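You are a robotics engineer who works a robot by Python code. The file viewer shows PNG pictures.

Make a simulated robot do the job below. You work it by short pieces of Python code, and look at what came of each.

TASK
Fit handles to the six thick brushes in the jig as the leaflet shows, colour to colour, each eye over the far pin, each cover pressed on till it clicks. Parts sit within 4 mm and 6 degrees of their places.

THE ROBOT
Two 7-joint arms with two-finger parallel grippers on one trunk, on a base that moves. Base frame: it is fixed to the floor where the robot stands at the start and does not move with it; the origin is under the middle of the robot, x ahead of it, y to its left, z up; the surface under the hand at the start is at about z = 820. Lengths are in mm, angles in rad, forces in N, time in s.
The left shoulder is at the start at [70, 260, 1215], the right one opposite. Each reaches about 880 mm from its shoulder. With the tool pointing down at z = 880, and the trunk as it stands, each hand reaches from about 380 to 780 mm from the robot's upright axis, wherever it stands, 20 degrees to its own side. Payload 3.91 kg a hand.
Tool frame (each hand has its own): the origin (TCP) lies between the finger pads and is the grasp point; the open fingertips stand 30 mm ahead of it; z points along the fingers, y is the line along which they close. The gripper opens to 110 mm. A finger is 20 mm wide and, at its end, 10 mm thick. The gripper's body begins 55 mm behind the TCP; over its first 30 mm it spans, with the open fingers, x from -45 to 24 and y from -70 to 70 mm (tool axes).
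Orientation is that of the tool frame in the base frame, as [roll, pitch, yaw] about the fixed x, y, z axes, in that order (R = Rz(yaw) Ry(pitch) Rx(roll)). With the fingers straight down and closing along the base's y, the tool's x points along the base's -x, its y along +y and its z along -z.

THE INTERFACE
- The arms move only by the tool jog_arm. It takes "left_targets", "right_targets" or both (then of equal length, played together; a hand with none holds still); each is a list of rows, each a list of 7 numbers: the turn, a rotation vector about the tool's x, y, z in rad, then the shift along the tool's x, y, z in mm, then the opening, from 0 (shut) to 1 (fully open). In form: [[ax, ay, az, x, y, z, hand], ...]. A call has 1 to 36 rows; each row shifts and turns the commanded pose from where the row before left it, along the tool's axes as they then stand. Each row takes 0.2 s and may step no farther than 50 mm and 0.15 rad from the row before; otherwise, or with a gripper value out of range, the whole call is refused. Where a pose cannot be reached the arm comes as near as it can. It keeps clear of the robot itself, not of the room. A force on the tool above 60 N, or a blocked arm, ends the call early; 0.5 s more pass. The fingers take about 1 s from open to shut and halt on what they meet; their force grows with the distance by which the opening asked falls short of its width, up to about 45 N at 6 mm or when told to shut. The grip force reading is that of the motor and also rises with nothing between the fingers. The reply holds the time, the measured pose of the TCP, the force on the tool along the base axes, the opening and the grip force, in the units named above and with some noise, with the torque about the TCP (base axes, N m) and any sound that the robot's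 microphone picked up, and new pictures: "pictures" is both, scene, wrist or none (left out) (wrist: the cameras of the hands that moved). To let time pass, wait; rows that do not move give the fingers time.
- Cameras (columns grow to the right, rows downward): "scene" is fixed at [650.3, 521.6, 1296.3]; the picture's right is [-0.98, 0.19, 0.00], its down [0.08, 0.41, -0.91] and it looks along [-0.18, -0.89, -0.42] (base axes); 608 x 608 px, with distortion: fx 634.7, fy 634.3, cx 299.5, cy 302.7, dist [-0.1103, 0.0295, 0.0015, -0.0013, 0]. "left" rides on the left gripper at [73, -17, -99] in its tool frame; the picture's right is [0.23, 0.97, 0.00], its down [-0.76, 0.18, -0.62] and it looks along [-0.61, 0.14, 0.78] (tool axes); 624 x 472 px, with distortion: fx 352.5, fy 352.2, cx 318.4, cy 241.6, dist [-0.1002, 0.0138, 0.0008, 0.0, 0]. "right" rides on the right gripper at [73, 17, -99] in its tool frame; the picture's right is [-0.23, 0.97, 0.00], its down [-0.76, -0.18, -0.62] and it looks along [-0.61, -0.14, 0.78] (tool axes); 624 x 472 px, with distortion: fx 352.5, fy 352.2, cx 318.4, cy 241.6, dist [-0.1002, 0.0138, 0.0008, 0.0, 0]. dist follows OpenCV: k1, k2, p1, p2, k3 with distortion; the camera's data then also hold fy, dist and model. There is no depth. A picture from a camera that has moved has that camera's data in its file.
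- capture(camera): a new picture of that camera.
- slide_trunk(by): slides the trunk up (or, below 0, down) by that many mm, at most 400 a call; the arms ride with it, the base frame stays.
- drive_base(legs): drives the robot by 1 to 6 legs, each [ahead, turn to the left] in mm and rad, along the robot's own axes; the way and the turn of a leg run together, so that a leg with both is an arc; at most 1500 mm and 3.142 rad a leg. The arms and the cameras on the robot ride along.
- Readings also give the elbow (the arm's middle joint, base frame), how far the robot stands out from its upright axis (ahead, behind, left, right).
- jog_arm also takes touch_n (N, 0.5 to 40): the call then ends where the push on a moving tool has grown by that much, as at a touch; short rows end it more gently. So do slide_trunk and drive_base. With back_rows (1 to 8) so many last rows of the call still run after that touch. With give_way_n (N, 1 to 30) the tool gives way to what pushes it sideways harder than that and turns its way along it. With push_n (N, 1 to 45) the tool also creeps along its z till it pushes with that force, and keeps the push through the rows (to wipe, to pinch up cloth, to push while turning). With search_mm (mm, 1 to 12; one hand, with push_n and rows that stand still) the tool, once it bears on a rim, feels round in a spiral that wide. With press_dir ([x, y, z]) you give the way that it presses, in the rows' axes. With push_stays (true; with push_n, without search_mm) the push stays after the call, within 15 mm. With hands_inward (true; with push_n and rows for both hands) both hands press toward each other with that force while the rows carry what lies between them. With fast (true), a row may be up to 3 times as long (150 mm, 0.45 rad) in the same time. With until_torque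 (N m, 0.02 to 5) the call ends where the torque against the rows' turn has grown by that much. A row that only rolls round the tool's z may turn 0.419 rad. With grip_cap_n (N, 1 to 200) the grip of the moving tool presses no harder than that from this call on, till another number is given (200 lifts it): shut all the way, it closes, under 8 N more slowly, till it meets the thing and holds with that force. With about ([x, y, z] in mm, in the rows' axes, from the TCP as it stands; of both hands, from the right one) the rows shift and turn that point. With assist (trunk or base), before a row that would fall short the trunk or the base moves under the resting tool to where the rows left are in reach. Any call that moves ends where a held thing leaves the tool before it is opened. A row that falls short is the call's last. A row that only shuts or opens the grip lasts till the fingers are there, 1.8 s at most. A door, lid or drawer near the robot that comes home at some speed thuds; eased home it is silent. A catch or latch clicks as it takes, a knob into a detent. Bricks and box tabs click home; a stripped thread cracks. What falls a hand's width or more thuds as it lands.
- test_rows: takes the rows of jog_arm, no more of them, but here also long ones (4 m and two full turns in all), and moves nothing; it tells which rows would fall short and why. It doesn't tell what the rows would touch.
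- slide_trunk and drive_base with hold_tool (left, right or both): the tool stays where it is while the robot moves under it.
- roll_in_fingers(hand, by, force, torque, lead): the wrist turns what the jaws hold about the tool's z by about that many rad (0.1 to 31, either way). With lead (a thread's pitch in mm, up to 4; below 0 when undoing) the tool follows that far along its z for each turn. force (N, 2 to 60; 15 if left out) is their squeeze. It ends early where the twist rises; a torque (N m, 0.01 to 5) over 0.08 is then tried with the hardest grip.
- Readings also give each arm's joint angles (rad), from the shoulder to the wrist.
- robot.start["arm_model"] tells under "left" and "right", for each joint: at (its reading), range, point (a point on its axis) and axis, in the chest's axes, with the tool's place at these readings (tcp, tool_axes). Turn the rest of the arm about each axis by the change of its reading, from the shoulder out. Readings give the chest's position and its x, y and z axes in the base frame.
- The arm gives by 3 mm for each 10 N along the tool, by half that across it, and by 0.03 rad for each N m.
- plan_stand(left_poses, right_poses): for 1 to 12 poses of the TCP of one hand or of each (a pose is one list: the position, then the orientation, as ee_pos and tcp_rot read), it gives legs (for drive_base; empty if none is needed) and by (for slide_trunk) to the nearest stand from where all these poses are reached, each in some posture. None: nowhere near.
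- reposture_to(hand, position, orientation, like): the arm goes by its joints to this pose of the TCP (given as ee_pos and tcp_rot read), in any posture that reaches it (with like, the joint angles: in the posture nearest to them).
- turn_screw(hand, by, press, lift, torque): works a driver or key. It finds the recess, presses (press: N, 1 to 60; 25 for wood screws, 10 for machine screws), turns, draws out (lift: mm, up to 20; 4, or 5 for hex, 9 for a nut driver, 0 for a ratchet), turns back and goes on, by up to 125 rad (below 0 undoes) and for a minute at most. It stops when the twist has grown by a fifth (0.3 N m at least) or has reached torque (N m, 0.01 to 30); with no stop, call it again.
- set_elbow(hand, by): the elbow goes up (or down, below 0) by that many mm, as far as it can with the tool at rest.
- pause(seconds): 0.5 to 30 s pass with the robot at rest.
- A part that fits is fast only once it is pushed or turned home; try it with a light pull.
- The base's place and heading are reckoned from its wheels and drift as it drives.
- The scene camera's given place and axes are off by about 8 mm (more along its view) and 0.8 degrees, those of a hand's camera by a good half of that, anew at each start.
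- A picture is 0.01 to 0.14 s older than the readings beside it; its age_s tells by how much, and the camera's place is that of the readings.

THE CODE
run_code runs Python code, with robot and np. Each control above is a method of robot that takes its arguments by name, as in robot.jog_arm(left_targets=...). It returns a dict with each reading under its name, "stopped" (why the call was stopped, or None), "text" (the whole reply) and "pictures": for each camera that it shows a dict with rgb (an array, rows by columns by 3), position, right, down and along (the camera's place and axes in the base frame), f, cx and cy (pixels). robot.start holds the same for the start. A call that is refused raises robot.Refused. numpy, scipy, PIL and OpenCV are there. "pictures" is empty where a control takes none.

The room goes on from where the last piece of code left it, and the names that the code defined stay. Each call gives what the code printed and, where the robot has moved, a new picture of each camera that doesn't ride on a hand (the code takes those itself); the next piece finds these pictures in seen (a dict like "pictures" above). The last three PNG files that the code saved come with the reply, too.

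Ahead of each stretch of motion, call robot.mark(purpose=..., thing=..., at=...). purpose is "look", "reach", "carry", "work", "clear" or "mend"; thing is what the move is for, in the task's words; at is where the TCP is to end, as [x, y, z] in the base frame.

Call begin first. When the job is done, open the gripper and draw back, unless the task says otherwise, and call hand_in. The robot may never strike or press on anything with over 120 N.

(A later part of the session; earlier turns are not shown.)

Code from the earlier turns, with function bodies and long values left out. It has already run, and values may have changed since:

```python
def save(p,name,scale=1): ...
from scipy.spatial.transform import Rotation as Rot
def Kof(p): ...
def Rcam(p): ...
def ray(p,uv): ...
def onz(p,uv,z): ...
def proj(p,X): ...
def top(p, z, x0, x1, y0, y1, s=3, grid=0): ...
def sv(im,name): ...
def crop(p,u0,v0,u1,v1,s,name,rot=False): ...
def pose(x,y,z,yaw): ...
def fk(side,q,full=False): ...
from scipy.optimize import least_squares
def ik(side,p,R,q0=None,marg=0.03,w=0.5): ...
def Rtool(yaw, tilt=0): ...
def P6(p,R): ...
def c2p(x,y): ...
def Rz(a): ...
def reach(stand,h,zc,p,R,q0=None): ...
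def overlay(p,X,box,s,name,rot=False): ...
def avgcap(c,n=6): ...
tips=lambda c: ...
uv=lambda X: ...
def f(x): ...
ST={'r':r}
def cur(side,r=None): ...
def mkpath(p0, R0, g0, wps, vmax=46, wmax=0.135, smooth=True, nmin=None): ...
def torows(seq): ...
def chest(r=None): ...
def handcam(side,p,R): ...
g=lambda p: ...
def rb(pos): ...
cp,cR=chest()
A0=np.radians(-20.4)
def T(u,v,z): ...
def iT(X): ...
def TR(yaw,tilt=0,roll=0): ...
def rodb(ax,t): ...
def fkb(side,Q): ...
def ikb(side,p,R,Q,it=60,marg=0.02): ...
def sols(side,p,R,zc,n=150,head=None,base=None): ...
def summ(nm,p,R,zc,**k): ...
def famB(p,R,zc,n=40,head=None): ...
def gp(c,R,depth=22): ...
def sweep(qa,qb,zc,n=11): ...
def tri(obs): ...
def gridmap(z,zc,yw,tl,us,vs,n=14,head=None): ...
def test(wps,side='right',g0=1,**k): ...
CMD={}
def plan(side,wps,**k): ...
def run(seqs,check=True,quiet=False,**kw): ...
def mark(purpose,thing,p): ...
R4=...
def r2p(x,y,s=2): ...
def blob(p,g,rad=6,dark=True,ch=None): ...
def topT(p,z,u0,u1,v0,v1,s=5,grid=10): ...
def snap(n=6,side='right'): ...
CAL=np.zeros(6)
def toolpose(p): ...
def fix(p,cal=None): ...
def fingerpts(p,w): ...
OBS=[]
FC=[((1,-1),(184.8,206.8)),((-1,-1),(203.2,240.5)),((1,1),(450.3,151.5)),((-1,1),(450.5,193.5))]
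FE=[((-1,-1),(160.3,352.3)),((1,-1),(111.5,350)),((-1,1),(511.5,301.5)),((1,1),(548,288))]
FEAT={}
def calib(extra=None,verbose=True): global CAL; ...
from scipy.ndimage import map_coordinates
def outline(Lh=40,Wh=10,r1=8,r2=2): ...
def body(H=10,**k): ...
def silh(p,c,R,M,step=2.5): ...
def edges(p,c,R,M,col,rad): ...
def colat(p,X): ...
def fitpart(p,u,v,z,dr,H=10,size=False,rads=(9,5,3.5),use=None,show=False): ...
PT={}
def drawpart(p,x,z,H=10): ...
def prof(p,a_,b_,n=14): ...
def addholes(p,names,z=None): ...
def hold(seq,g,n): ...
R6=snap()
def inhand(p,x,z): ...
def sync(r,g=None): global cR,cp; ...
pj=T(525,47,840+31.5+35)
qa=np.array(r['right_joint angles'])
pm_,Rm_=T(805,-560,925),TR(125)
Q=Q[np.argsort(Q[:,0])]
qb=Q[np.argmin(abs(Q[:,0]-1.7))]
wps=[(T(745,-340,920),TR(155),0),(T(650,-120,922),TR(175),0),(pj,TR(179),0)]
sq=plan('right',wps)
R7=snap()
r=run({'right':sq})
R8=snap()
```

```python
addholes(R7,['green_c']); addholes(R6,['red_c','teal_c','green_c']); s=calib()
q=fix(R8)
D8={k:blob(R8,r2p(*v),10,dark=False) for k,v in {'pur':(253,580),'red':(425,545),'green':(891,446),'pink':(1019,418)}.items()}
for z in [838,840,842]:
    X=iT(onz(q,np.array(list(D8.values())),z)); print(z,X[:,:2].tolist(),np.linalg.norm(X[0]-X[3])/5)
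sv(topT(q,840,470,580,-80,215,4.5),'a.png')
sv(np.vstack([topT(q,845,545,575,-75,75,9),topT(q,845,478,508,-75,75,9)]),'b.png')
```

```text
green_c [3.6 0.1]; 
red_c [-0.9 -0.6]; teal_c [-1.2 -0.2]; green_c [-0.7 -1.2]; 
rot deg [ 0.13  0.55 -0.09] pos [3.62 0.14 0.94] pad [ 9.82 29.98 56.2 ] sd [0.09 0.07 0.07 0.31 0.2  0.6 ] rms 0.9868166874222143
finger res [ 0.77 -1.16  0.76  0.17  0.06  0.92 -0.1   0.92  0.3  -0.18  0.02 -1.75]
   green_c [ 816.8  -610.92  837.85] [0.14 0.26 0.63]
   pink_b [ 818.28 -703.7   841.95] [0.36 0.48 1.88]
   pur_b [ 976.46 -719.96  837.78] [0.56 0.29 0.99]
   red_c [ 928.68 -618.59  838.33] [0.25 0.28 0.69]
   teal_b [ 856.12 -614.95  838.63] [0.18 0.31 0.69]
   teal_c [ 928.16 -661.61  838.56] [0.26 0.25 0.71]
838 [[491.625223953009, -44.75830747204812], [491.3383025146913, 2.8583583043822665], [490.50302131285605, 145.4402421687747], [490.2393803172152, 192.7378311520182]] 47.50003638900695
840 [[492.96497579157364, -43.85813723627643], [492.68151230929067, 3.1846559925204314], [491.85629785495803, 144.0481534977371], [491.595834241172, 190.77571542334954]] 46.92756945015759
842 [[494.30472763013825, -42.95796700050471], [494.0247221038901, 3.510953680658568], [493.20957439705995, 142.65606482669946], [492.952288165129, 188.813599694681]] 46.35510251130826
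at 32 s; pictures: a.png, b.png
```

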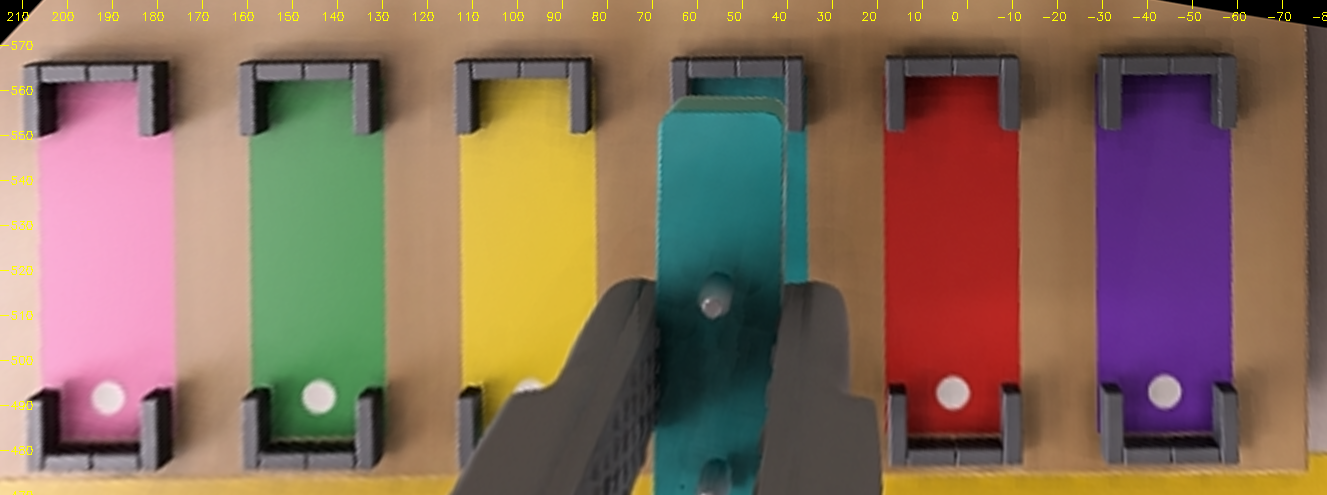

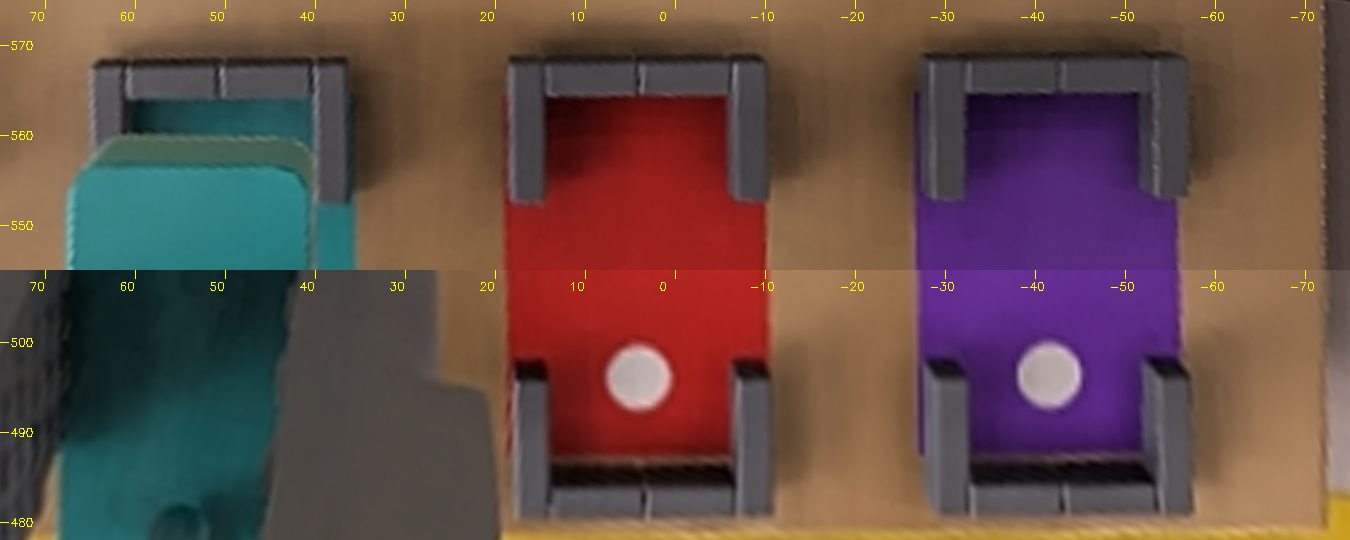

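```python
def pert(q,d):
    q=dict(q); Rc=Rot.from_rotvec(d[:3]).as_matrix()@Rcam(q); q['right'],q['down'],q['along']=Rc.T; q['position']=q['position']+d[3:]; return q
def calib(verbose=True,sp=0.6,sr=0.0015):
    global CAL
    names=sorted({o[1] for o in OBS if sum(x[1]==o[1] for x in OBS)>1})
    X0=[tri([(fix(o[0]),o[2]) for o in OBS if o[1]==n])[0] for n in names]
    obs=[o for o in OBS if o[1] in names]; pics={id(o[0]):o[0] for o in obs}; ids=list(pics); t4,Rt4=toolpose(R4); nf=3*len(names)
    groups=[[n for n in names if n.endswith(('_b','_c'))],[n for n in names if n.startswith('dot')]]
    def f(x):
        cal=x[:6]*[.01,.01,.01,1,1,1]; hw,tz,gw=x[6:9]; X=dict(zip(names,x[9:9+nf].reshape(-1,3))); D=x[9+nf:].reshape(-1,6)
        fp={i:pert(fix(pics[i],cal),d*[sr,sr,sr,sp,sp,sp]) for i,d in zip(ids,D)}; q=fix(R4,cal); res=[x[:3]/0.6,x[3:6]/3.5,[(hw-10)/0.5,(tz-30)/0.4,(gw-55.05)/0.3]]
        for (sx,sy),px in FC: res.append((proj(q,t4+Rt4@[sx*hw,sy*gw,tz])[0]-px)/0.7)
        for (sx,sy),px in FE:
            d=ray(q,px)[0]; o=t4+Rt4@[sx*hw,sy*gw,0]; n=np.cross(d,Rt4[:,2]); res.append([(o-q['position'])@n/np.linalg.norm(n)/0.25])
        for p,n,px,sg in obs: res.append((proj(fp[id(p)],X[n])[0]-px)/sg)
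        for g_ in groups:
            if g_: z=np.array([X[n][2] for n in g_]); res.append((z-z.mean())/0.15)
        res.append(D.ravel())
        return np.concatenate(res)
    s=least_squares(f,np.r_[CAL/[.01,.01,.01,1,1,1],10,30,55,np.ravel(X0),np.zeros(6*len(ids))])
    CAL=s.x[:6]*[.01,.01,.01,1,1,1]; C=np.linalg.inv(s.jac.T@s.jac); sd=np.sqrt(np.diag(C))
    for i,n in enumerate(names): FEAT[n]=s.x[9+3*i:12+3*i]
    print('rot deg',np.degrees(CAL[:3]),'pos',CAL[3:],'pad',s.x[6:9],'sd',sd[:6],'rms',np.sqrt(np.mean(s.fun**2)))
    if verbose:
        for i,n in enumerate(names): print('  ',n,iT(FEAT[n]),sd[9+3*i:12+3*i])
        print(s.x[9+nf:].reshape(-1,6).round(1))
    return s
s=calib()
JI={'pur':0,'red':1,'teal':2,'yel':3,'green':4,'pink':5}
def fitjig(p,D,pitch=None,z=None):
    q=fix(p); idx=np.array([JI[k] for k in D]); px=np.array(list(D.values()))
    def f(x):
        X=T(x[0],x[1],x[2])+np.outer(idx*x[4],Rz(A0+np.radians(x[3]))[:,1])
        return np.r_[(proj(q,X)-px).ravel(),[] if pitch is None else (x[4]-pitch)*100,[] if z is None else (x[2]-z)*100]
    s=least_squares(f,[492,-47,837,0,48]); print('jig',s.x,'res',np.abs(s.fun).max().round(2)); return s.x
J=fitjig(R8,D8,pitch=48); J=fitjig(R8,D8,pitch=47.8)
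ZT=float(np.mean([FEAT[k][2] for k in ['teal_b','red_c','teal_c']]))
x=fitpart(R6,*PT['teal_b'][:2],ZT,PT['teal_b'][2],H=0.01,size=True,use=lambda m:(m[:,0]>14)|(m[:,1]>5)&(m[:,0]<-12)|(m[:,0]<-30)&(m[:,1]>-2))
HELD=inhand(R6,x,ZT)
```

```text
rot deg [0.14 0.47 0.08] pos [2.06 0.07 3.28] pad [ 9.63 29.96 55.26] sd [0.25 0.22 0.17 0.48 0.37 0.81] rms 0.3862232189638474
   green_c [ 816.74 -609.84  836.59] [0.39 0.59 0.96]
   pink_b [ 817.25 -701.65  836.62] [0.46 0.54 0.97]
   pur_b [ 975.08 -718.84  836.61] [0.67 0.61 0.97]
   red_c [ 928.11 -617.75  836.6 ] [0.52 0.52 0.97]
   teal_b [ 856.05 -613.84  836.65] [0.41 0.56 0.97]
   teal_c [ 927.53 -660.51  836.64] [0.51 0.51 0.98]
[[ 0.   0.   0.  -0.1  0.1  0.1]
 [ 0.1  0.1  0.6 -0.3  0.3 -0.2]
 [-0.2 -0.  -0.   0.1  0.  -0.4]
 [-0.3 -0.6 -0.1  1.3 -0.5 -0.1]
 [ 0.5  0.5 -0.3 -0.9  0.1  0.6]]
jig [488.62 -45.18 833.89   0.13  48.  ] res 0.17
jig [489.09 -44.86 834.59   0.13  47.8 ] res 0.17
fit [ 863.77 -643.98  -79.24   39.78   11.19] n 35 med 0.2  hole in part [-30.84   0.51]
in hand [ 1.1   1.09 21.79] x-axis [ 1. -0. -0.] z [-0.  0. -1.]
at 32 s; pictures: none, as the robot has not moved
```

```python
useh=lambda m:(m[:,0]>14)|(m[:,1]>5)&(m[:,0]<-12)
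x=fitpart(R6,*PT['teal_b'][:2],ZT,PT['teal_b'][2],H=0.01,size=False,use=useh); HELD=inhand(R6,x,ZT)
J=fitjig(R8,D8,z=837)
def pocket(J,i,off=32): 
    Rj=Rz(A0+np.radians(J[3])); return T(*J[:3])+Rj@[off,i*J[4],0],Rj
def toolfor(c,R,held): 
    Rt=R@held[1].T; return c-Rt@held[0],Rt
c,Rj=pocket(J,2); pt,Rt=toolfor(c+[0,0,9],Rj,HELD); print(iT(pt))
def servo(target,Rtar,p,gain=1.0):
    # commanded pose that removes the offset seen between the command and the picture's tool pose
    t,Rt=toolpose(p); pc,Rc,_=CMD['right']
    return target-gain*(t-pc),Rot.from_rotvec(-gain*Rot.from_matrix(Rt@Rc.T).as_rotvec()).as_matrix()@Rtar
p1,R1_=servo(pt+[0,0,17],Rt,R8,0.6)
r=run({'right':hold(plan('right',[(p1,R1_,0)],vmax=8),0,1)})
R9=snap(); crop(R9,0,0,624,472,2,'a.png',True); print(iT(toolpose(R9)[0]))
```

```text
fit [ 864.9  -643.54  -79.13   40.     10.  ] n 47 med 0.12  hole in part [-30.57  -0.25]
in hand [ 0.88 -0.1  21.79] x-axis [ 1. -0. -0.] z [-0.  0. -1.]
jig [490.71 -43.78 837.     0.13  47.11] res 0.17
[521.66  50.46 867.79]
right 5 rows t 33.7 at [521.1  51.  884.2] err [ 0.2  1.4 -0.9] [-0.13 -0.05 -0.1 ] F [ 0.  -0.6 -0.2] grip 18.8 45.1 q [ 1.54  0.07 -1.94  1.9  -1.23 -0.14  0.85] el [ 681. -103. 1232.] chest 1256.3
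  | right joints allow a turn about the tool's z of: [2.094, -4.014]
[521.55  49.64 886.49]
at 34 s; pictures: scene, a.png
```

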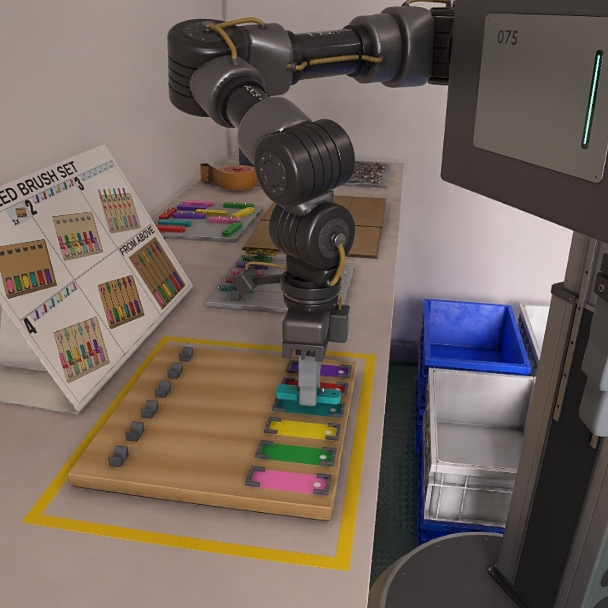

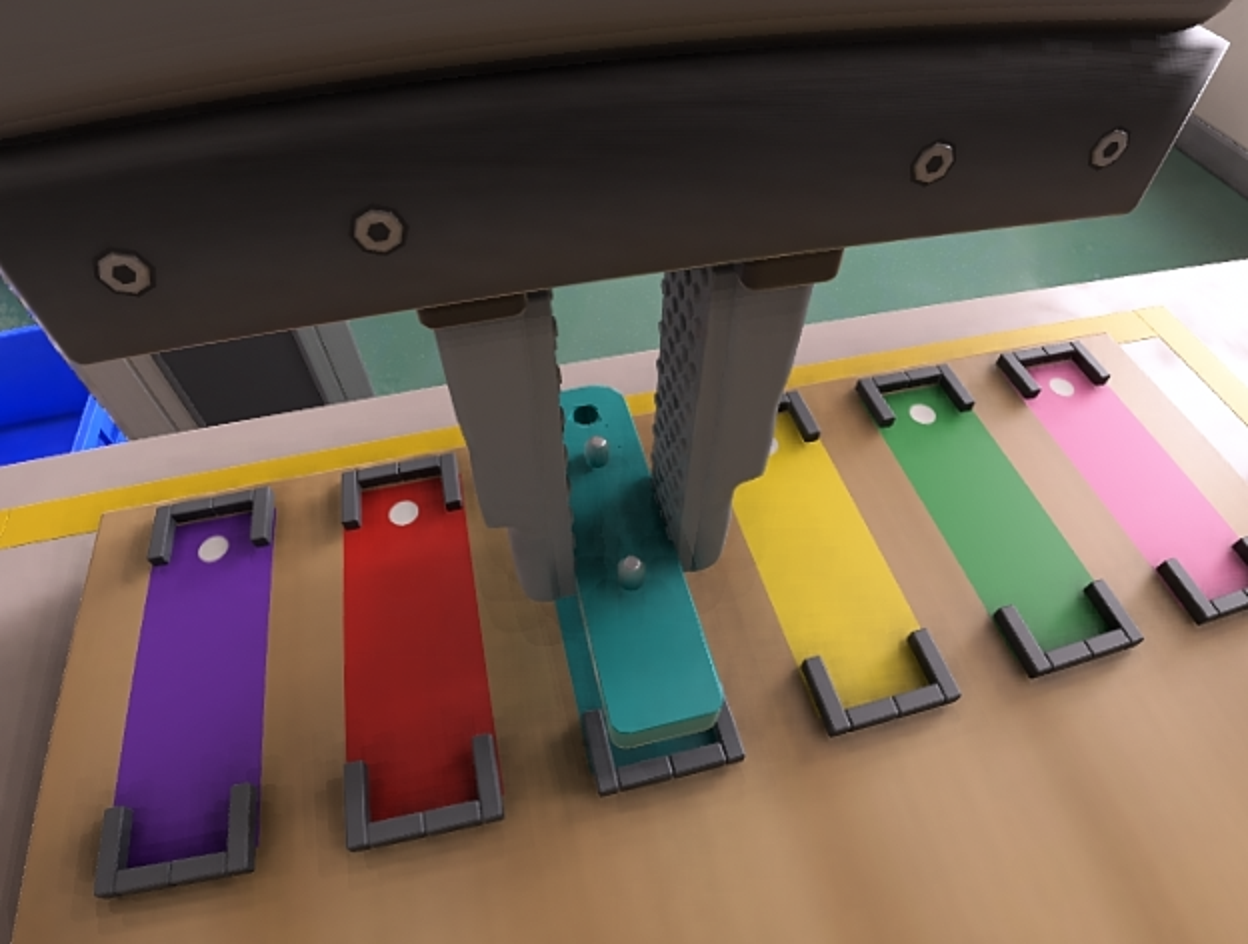

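```python
D9={k:blob(R9,r2p(*v),11,dark=False) for k,v in {'pur':(213,548),'red':(403,513),'green':(922,413),'pink':(1062,386)}.items()}
print(np.array(list(D9.values())).ravel())
for i in range(3):
    r=robot.pause(seconds=0.5); p=snap(3)
    print(r['time'],iT(r['right_ee_pos']),iT(toolpose(p)[0]),np.array(r['right_joint angles']),np.array([blob(p,v,11,dark=False) for v in D9.values()]).ravel())
J=fitjig(R9,D9,pitch=48); J=fitjig(R9,D9,pitch=47);J=fitjig(R8,D8,pitch=47)
```

```text
[516.93 196.96 421.64 214.88 162.22 264.37  92.85 277.41]
34.2 [521.06  51.13 884.1 ] [521.5   49.75 886.31] [ 1.54  0.07 -1.94  1.9  -1.23 -0.14  0.85] [517.55 197.19 422.13 215.17 162.54 264.65  93.37 277.12]
34.7 [521.06  51.13 884.1 ] [521.47  49.83 886.4 ] [ 1.54  0.07 -1.94  1.9  -1.23 -0.14  0.85] [517.57 197.14 422.17 215.11 162.59 264.56  93.21 277.61]
35.2 [521.12  51.26 884.1 ] [521.47  49.84 886.4 ] [ 1.54  0.07 -1.94  1.9  -1.23 -0.14  0.85] [517.6  197.15 422.21 215.1  162.64 264.55  93.54 277.  ]
jig [488.49 -45.58 836.24   0.16  48.  ] res 0.28
jig [490.75 -43.94 839.28   0.16  47.  ] res 0.28
jig [490.97 -43.61 837.39   0.13  47.  ] res 0.17
at 35 s; pictures: scene
```

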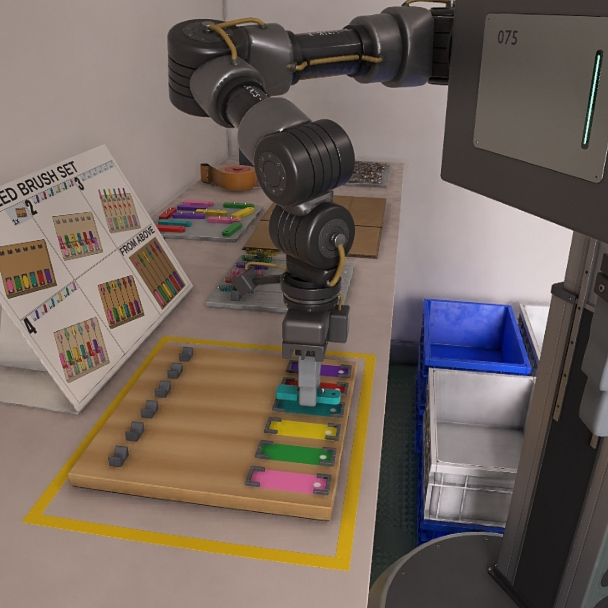

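```python
R9=snap(8); D9={k:blob(R9,v,11,dark=False) for k,v in D9.items()}
J=fitjig(R9,D9,pitch=47.5); q=fix(R9)
im1=topT(q,J[2]+5,545,572,-65,70,10,5); im2=topT(q,J[2]+5,474,500,-65,70,10,5)
t9,Rt9=toolpose(R9); cpart=t9+Rt9@HELD[0]; print('part',iT(cpart), np.degrees(np.arctan2(*iT(Rt9@HELD[1][:,0])[[1,0]])))
im3=topT(q,cpart[2],545,572,-65,70,10,5)
im4=topT(q,J[2],474,500,-65,70,10,5)
sv(np.vstack([im1,im2,im3,im4]),'a.png')
```

```text
jig [489.25 -44.9  837.58   0.09  47.5 ] res 0.66
part [522.25  49.87 864.6 ] 0.1519456694347613
at 35 s; pictures: a.png
```

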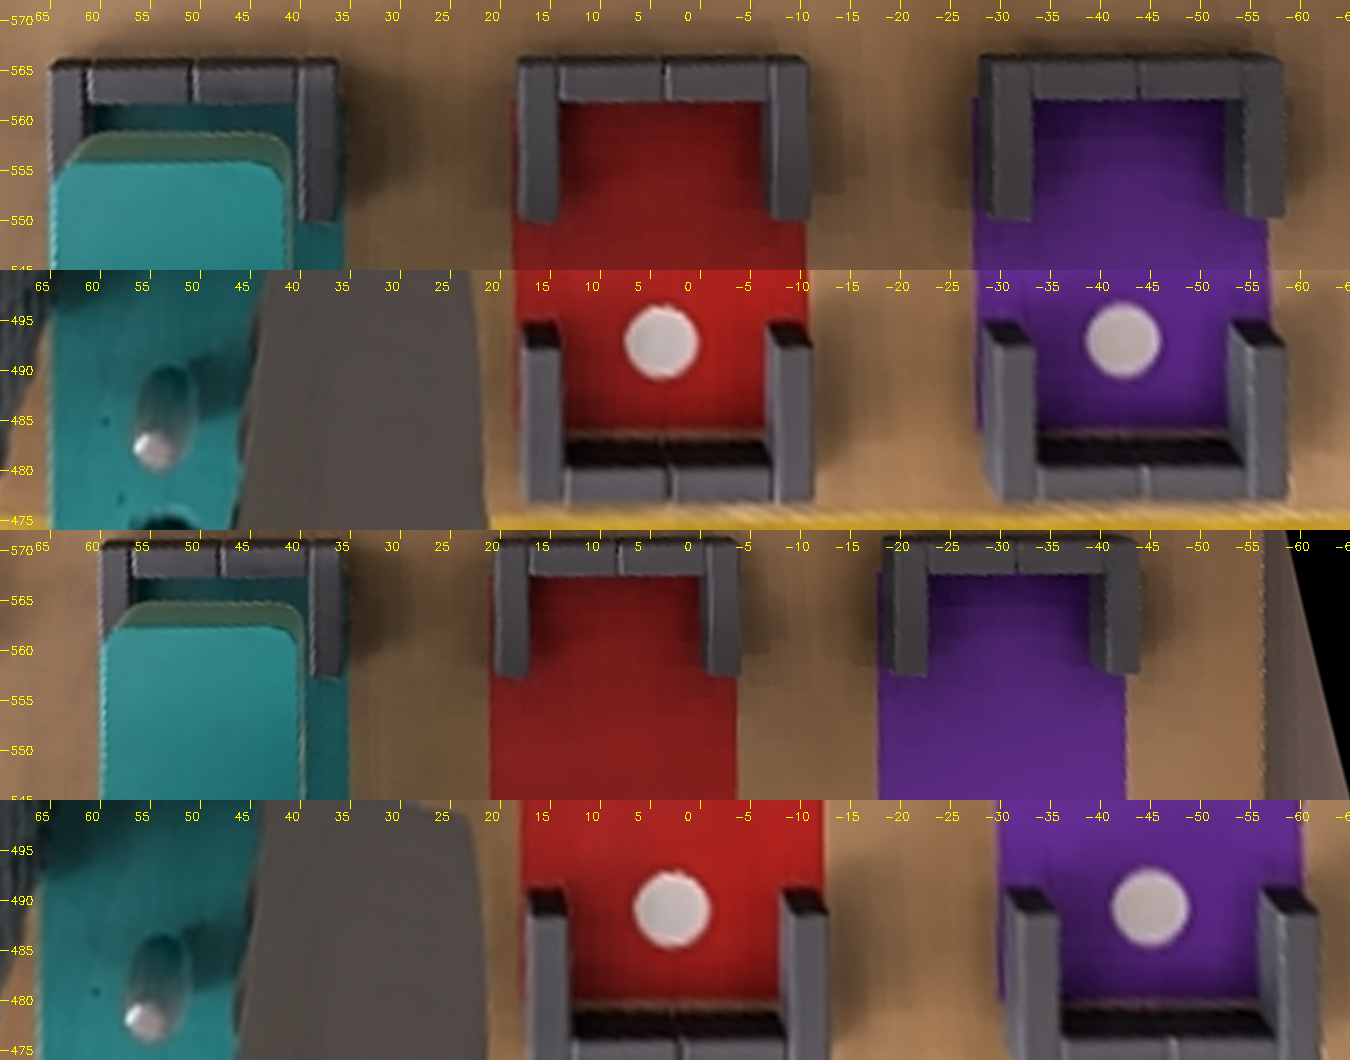

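```python
PITCH=47.4; OFF=31.5
def dots(p,names=('pur','red','green','pink'),Jg=None):
    Jg=J if Jg is None else Jg; q=fix(p); D={}
    for k in names:
        X=pocket(Jg,JI[k],0)[0]; g_=proj(q,X)[0]
        if 14<g_[0]<610 and 14<g_[1]<458: D[k]=blob(p,g_,6.2*352/((X-q['position'])@Rcam(q)[:,2]),dark=False)
    return D
def poff(p,i,Jp,held):
    t,Rt=toolpose(p); c,Rj=pocket(Jp,i,OFF); cpart=t+Rt@held[0]; Rp=Rt@held[1]
    d=c+[0,0,9]-cpart; rv=Rot.from_matrix(Rj@Rp.T).as_rotvec(); print('to go',iT(d),'turn',np.degrees(iT(rv))); return d,rv
def rel(d,rv=None,g=None,about=None):
    pc,Rc,gc=CMD['right']; Rd=np.eye(3) if rv is None else Rot.from_rotvec(rv).as_matrix()
    o=np.zeros(3) if about is None else Rc@about
    return (pc+d+o-Rd@o,Rd@Rc,gc if g is None else g)
J=fitjig(R9,D9,pitch=PITCH); d,rv=poff(R9,2,J,HELD)
r=run({'right':hold(plan('right',[rel(d+[0,0,7.5],rv,0,HELD[0])],vmax=4),0,1)})
R10=snap(); J10=fitjig(R10,dots(R10),pitch=PITCH); d,rv=poff(R10,2,J10,HELD)
crop(R10,200,40,430,320,4,'a.png',True)
```

```text
jig [489.48 -44.73 837.89   0.09  47.4 ] res 0.66
to go [ -1.42   0.24 -17.72] turn [ 0.04 -0.15 -0.06]
right 5 rows t 36.3 at [519.1  50.9 874.7] err [-0.3  1.1 -0.1] [-0.06  0.1  -0.04] F [ 0.4  0.1 -0.5] grip 18.8 45.3 q [ 1.52  0.06 -1.95  1.88 -1.22 -0.16  0.84] el [ 677.  -96. 1224.] chest 1256.3
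  | right joints allow a turn about the tool's z of: [2.094, -4.014]
jig [491.26 -42.75 837.3    0.11  47.4 ] res 0.25
to go [-0.3   0.37 -6.89] turn [ 0.03 -0.05  0.03]
at 36 s; pictures: scene, a.png
```

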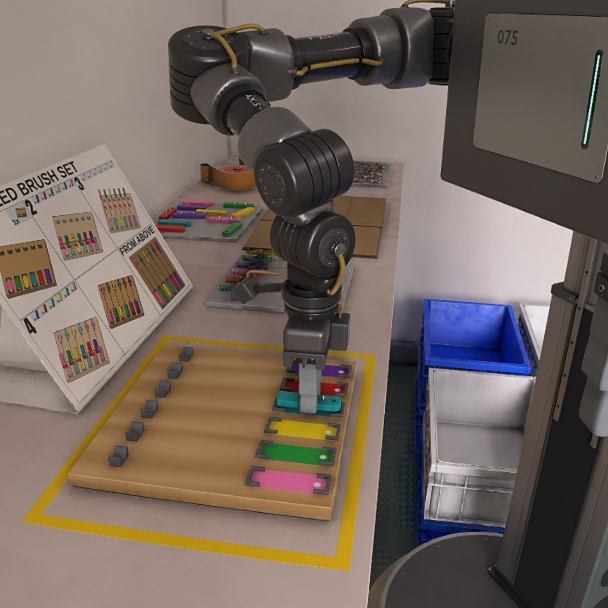

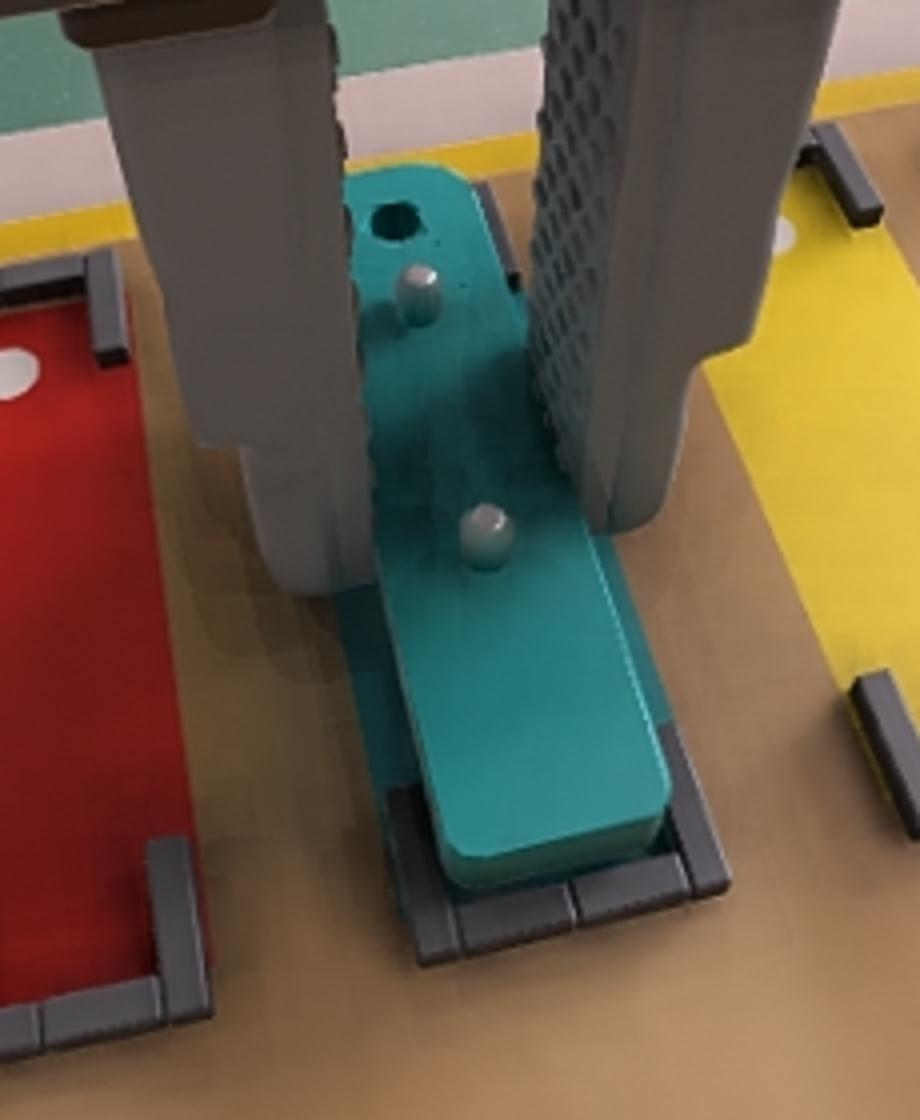

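```python
lat=d*[1,1,0]
sq=plan('right',[rel(lat+[0,0,-1.0])+(2,),rel(lat+[0,0,d[2]-2.5])+(1.8,)],smooth=False)
r=run({'right':sq},touch_n=4)
R11=snap(); J11=fitjig(R11,dots(R11),pitch=PITCH); d,rv=poff(R11,2,J11,HELD)
crop(R11,200,40,430,320,4,'a.png',True); print(r['right_wrist_torque'])
```

```text
right 6 rows t 37.3 at [518.4  50.3 873.5] err [-0.8  0.1  8. ] [-0.17  0.21 -0.04] F [ 0.9 -0.4  0.7] grip 18.8 44.7 q [ 1.51  0.06 -1.95  1.88 -1.22 -0.16  0.84] el [ 679.  -97. 1222.] chest 1256.3
STOPPED stopped in row 3 (right hand): the force on the tool changed by as much as was asked; the commanded pose now lies on the row's line, as far along as the tool got
  | right joints allow a turn about the tool's z of: [2.094, -4.014] | stopped in row 3 (right hand): the force on the tool changed by as much as was asked; the commanded pose now lies on the row's line, as far along as the tool got
jig [491.25 -43.67 837.96   0.07  47.4 ] res 0.67
to go [ 1.03  0.01 -6.13] turn [-0.07 -0.19 -0.02]
[0.0, 0.02, 0.02]
at 37 s; pictures: scene, a.png
```

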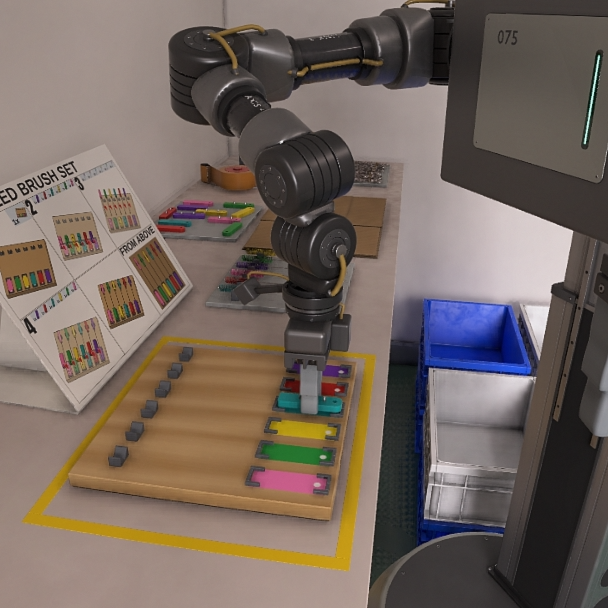

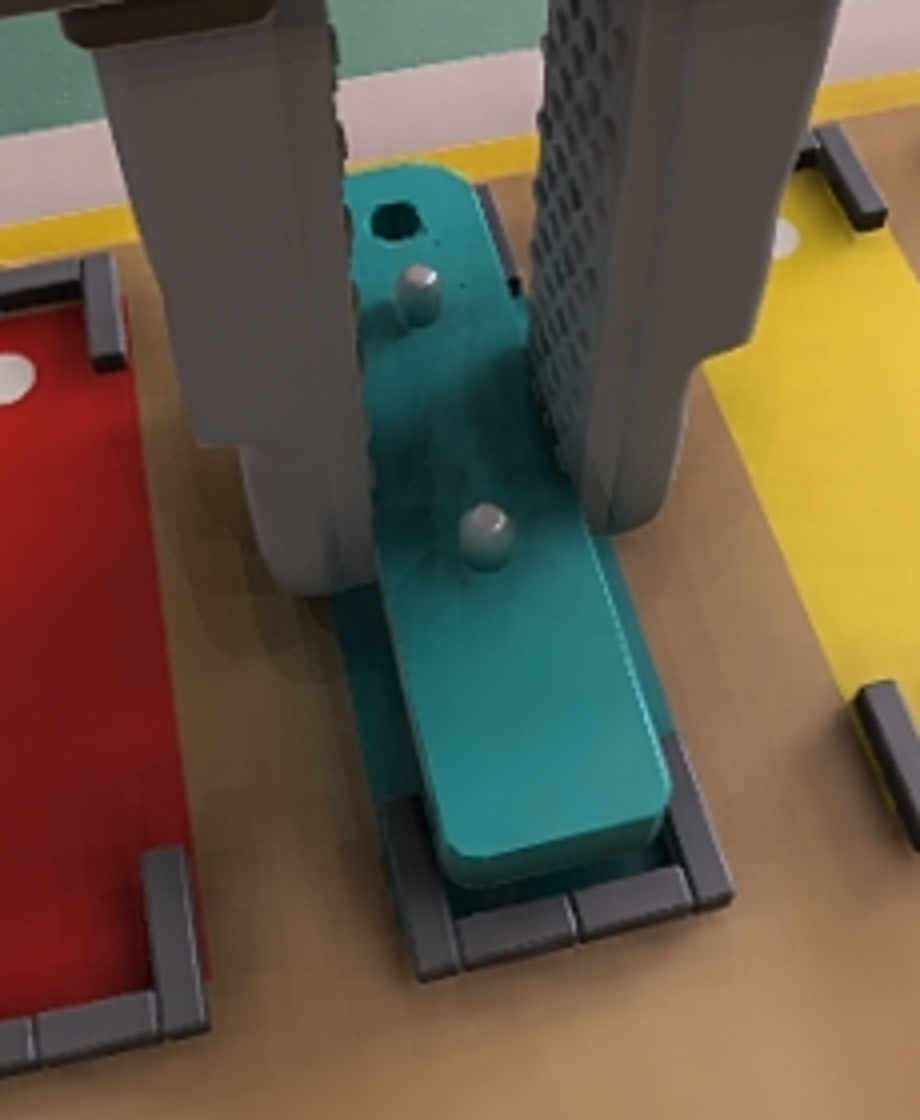

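```python
lat=d*[1,1,0]
sq=plan('right',[rel(lat+[0,0,0.0])+(2,)],smooth=False)
sq=hold(sq,0,1); pc,Rc,_=sq[-1]
sq+=mkpath(pc,Rc,0,[(pc+[0,0,d[2]-2.5],Rc,0,1.5)],smooth=False)[1:]
r=run({'right':sq},touch_n=4)
R11=snap(); J11=fitjig(R11,dots(R11),pitch=PITCH); d,rv=poff(R11,2,J11,HELD)
crop(R11,200,40,430,320,4,'a.png',True); print(r['right_wrist_torque'])
```

```text
right 8 rows t 39.4 at [519.2  51.9 871.1] err [-0.2  1.6  6.2] [ 0.11 -0.17 -0.  ] F [-0.   0.1  0.4] grip 18.8 44.6 q [ 1.51  0.06 -1.96  1.87 -1.22 -0.17  0.83] el [ 679.  -97. 1223.] chest 1256.3
STOPPED stopped in row 8 (right hand): the force on the tool changed by as much as was asked; the commanded pose now lies on the row's line, as far along as the tool got
  | right joints allow a turn about the tool's z of: [2.094, -4.014] | stopped in row 8 (right hand): the force on the tool changed by as much as was asked; the commanded pose now lies on the row's line, as far along as the tool got
jig [489.28 -42.91 837.66   0.15  47.4 ] res 0.14
to go [-0.61  0.57 -2.  ] turn [-0.08  0.07  0.1 ]
[0.0, -0.04, 0.02]
at 39 s; pictures: scene, a.png
```

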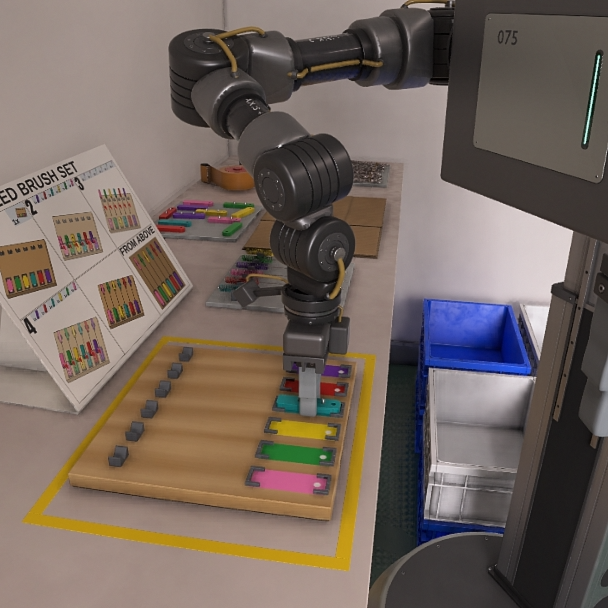

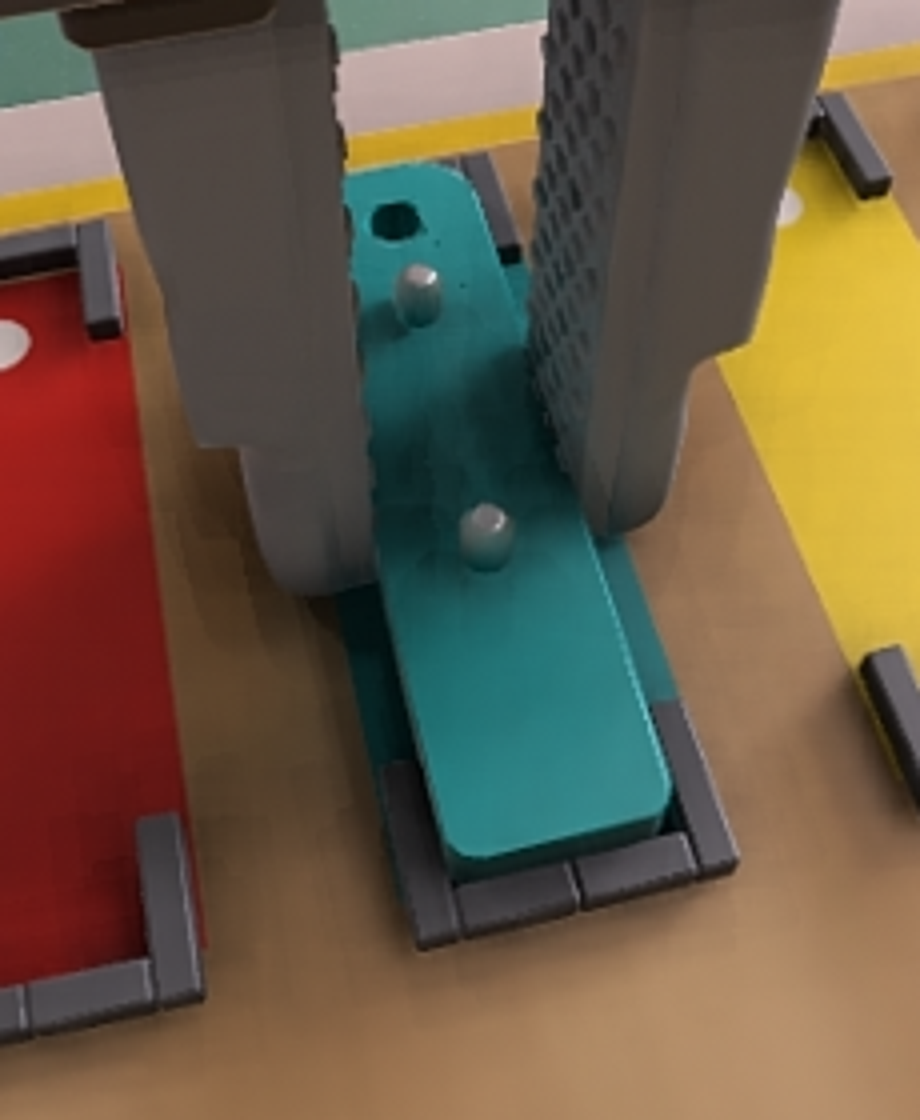

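```python
pc,Rc,_=CMD['right']
mark('clear','teal handle half with pins',pc+[0,0,45])
r=run({'right':[(pc,Rc,0),(pc,Rc,34/110)]})
R12=snap(); J12=fitjig(R12,dots(R12),pitch=PITCH)
c,Rj=pocket(J12,2,OFF); ci=iT(c)
for dz in [9,10,11]:
    x=fitpart(R12,ci[0],ci[1],J12[2]+dz,0,H=0.01,size=True); print(dz,x-[ci[0],ci[1],J12[3]])
crop(R12,200,40,430,320,4,'a.png',True)
S5=avgcap('scene',6); overlay(S5,None,(255,370,365,440),10,'b.png')
```

```text
right 1 rows t 40.0 at [519.7  49.6 871.1] err [ 0.6 -2.4  0. ] [0. 0. 0.] F [0.7 0.4 2. ] grip 33.7 0.0 q [ 1.51  0.06 -1.96  1.87 -1.22 -0.17  0.83] el [ 679.  -99. 1219.] chest 1256.3
  | right joints allow a turn about the tool's z of: [2.094, -4.014]
jig [490.36 -43.9  837.28  -0.08  47.4 ] res 0.99
fit [521.39  51.13   0.02  40.6   10.2 ] n 75 med 0.17  hole in part [-31.13   0.16]
9 [-0.6   0.28  0.1 ]
fit [522.03  50.97   0.02  40.26  10.12] n 75 med 0.17  hole in part [-30.87   0.15]
10 [0.03 0.12 0.1 ]
fit [522.66  50.81   0.02  39.92  10.03] n 74 med 0.17  hole in part [-30.6    0.16]
11 [ 0.67 -0.04  0.1 ]
at 40 s; pictures: scene, a.png, b.png
```

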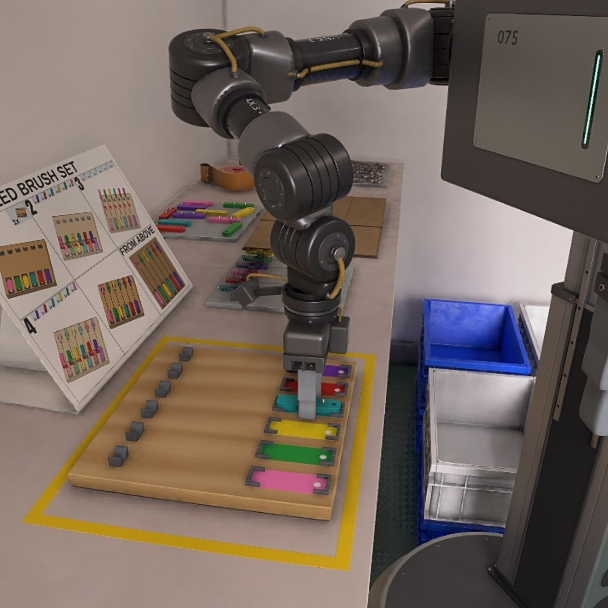

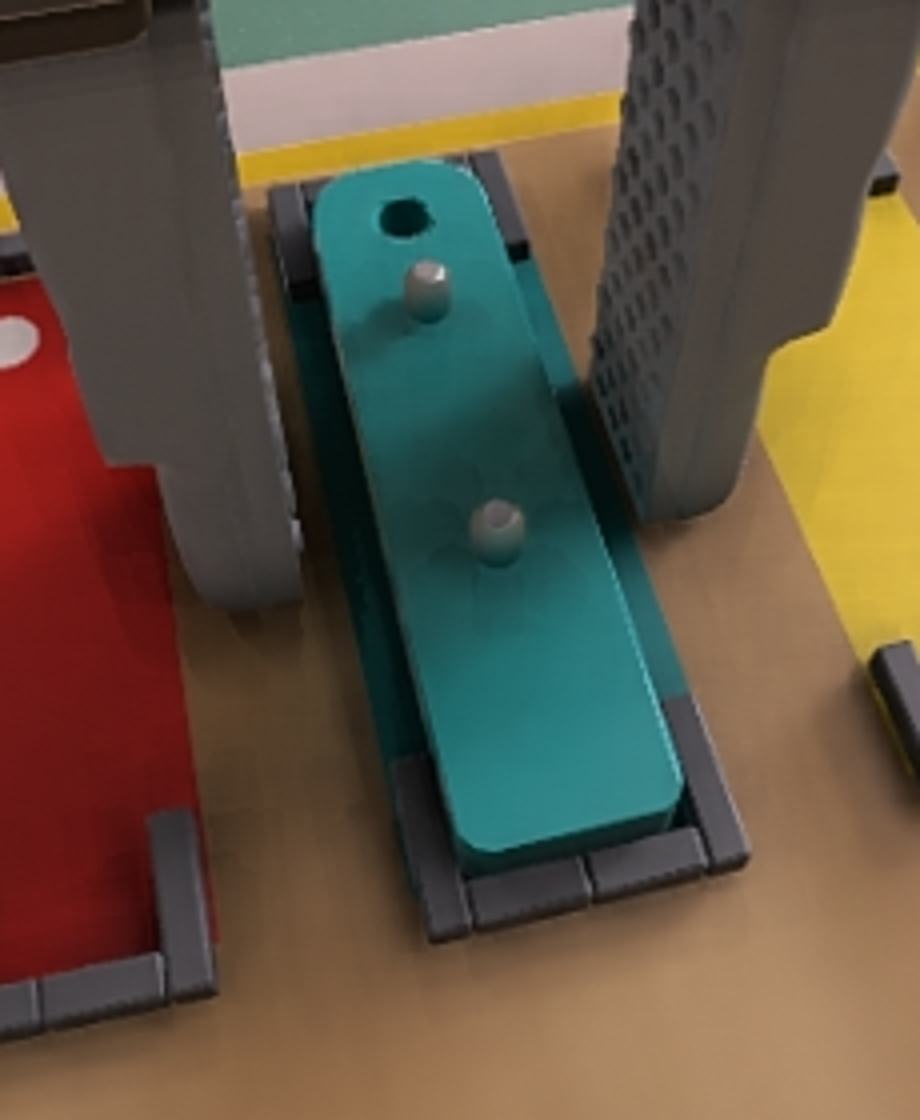

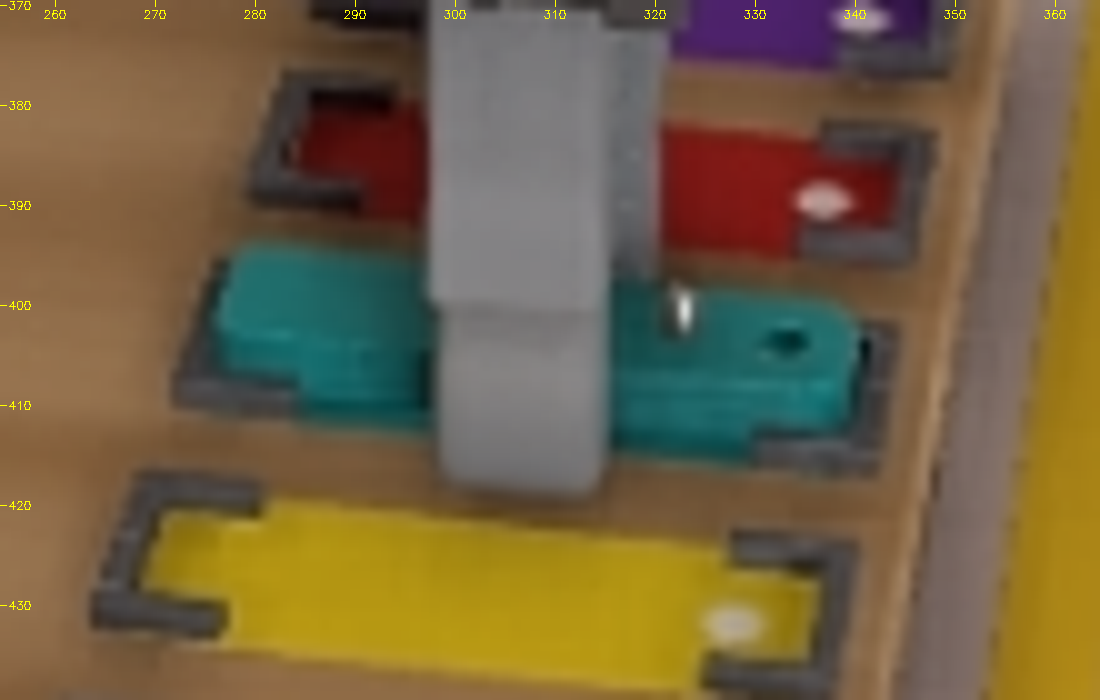

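```python
def circ(p,X,r_,sign,rads=(7,3,2.5),mode='chroma'):
    # fit a circle of radius r_ on the plane z=X[2]; returns the pixel of its centre
    q=fix(p); X=np.array(X,float); t=np.linspace(0,2*np.pi,32,endpoint=False); dv=np.c_[np.cos(t),np.sin(t),0*t]; img=p['rgb'].astype(float)
    sig=np.ptp(img,axis=2)-0.5*img.min(2) if mode=='chroma' else img.max(2)
    for rad in rads:
        sc=np.linalg.norm(X-q['position'])/352; ss=np.linspace(-1,1,41)*min(rad*sc,r_*0.8)
        W=X+dv[:,None]*(r_+ss)[None,:,None]; u=proj(q,W.reshape(-1,3)).reshape(32,-1,2)
        I=map_coordinates(sig,[u[...,1],u[...,0]],order=1); g_=sign*(I[:,4:]-I[:,:-4]); w=np.clip(g_-0.6*g_.max(1,keepdims=True),0,None)+1e-9
        rr=r_+(w*ss[2:-2]).sum(1)/w.sum(1); E=dv[:,:2]*rr[:,None]
        s=least_squares(lambda y:np.linalg.norm(E-y[:2],axis=1)-y[2],[0,0,r_],loss='cauchy',f_scale=0.12); X[:2]+=s.x[:2]; r_=float(np.clip(s.x[2],0.8*r_,1.2*r_))
    return proj(q,X)[0],r_,np.median(np.abs(s.fun))
def dots(p,names=('pur','red','green','pink'),Jg=None):
    Jg=J if Jg is None else Jg; q=fix(p); D={}
    for k in names:
        X=pocket(Jg,JI[k],0)[0]; g_=proj(q,X)[0]
        if 14<g_[0]<610 and 14<g_[1]<458:
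            g_=blob(p,g_,6.0*352/((X-q['position'])@Rcam(q)[:,2]),dark=False)
            u,r_,m=circ(p,onz(q,g_,X[2])[0],3.7,1)
            if m<0.15: D[k]=u
            else: print('bad dot',k,r_,m)
    return D
for pp in (R8,R9,R10,R11,R12):
    Jx=fitjig(pp,dots(pp),pitch=47); 
for pitch in [47.0,46.8]:
    J12=fitjig(R12,dots(R12),pitch=pitch); c,Rj=pocket(J12,2,0); ci=iT(c)
    x=fitpart(R12,ci[0]+31,ci[1],J12[2]+9,0,H=0.01,size=True); print(x-[ci[0],ci[1],J12[3]])
J12=fitjig(R12,dots(R12),pitch=46.9); q=fix(R12); print(iT(pocket(J12,1,0)[0]),iT(pocket(J12,2,0)[0]))
sv(np.vstack([topT(q,J12[2]+4,545,572,-15,75,15,5),topT(q,J12[2]+4,474,500,-15,75,15,5),topT(q,J12[2],474,500,-15,75,15,5)]),'a.png')
```

```text
jig [491.02 -43.56 837.49   0.15  47.  ] res 0.12
jig [490.69 -43.9  839.52   0.21  47.  ] res 0.16
jig [492.14 -42.03 838.51   0.11  47.  ] res 0.19
jig [490.24 -42.17 838.88   0.17  47.  ] res 0.07
jig [491.69 -43.02 838.87   0.1   47.  ] res 0.13
jig [491.69 -43.02 838.87   0.1   47.  ] res 0.13
fit [522.41  50.88   0.02  40.06  10.06] n 75 med 0.17  hole in part [-30.71   0.15]
[30.88 -0.1  -0.08]
jig [492.14 -42.7  839.41   0.1   46.8 ] res 0.13
fit [522.75  50.79   0.02  39.87  10.02] n 74 med 0.17  hole in part [-30.57   0.16]
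[30.78 -0.11 -0.08]
jig [491.91 -42.86 839.14   0.1   46.9 ] res 0.13
[491.83   4.04 839.14] [491.75  50.94 839.14]
at 40 s; pictures: a.png
```

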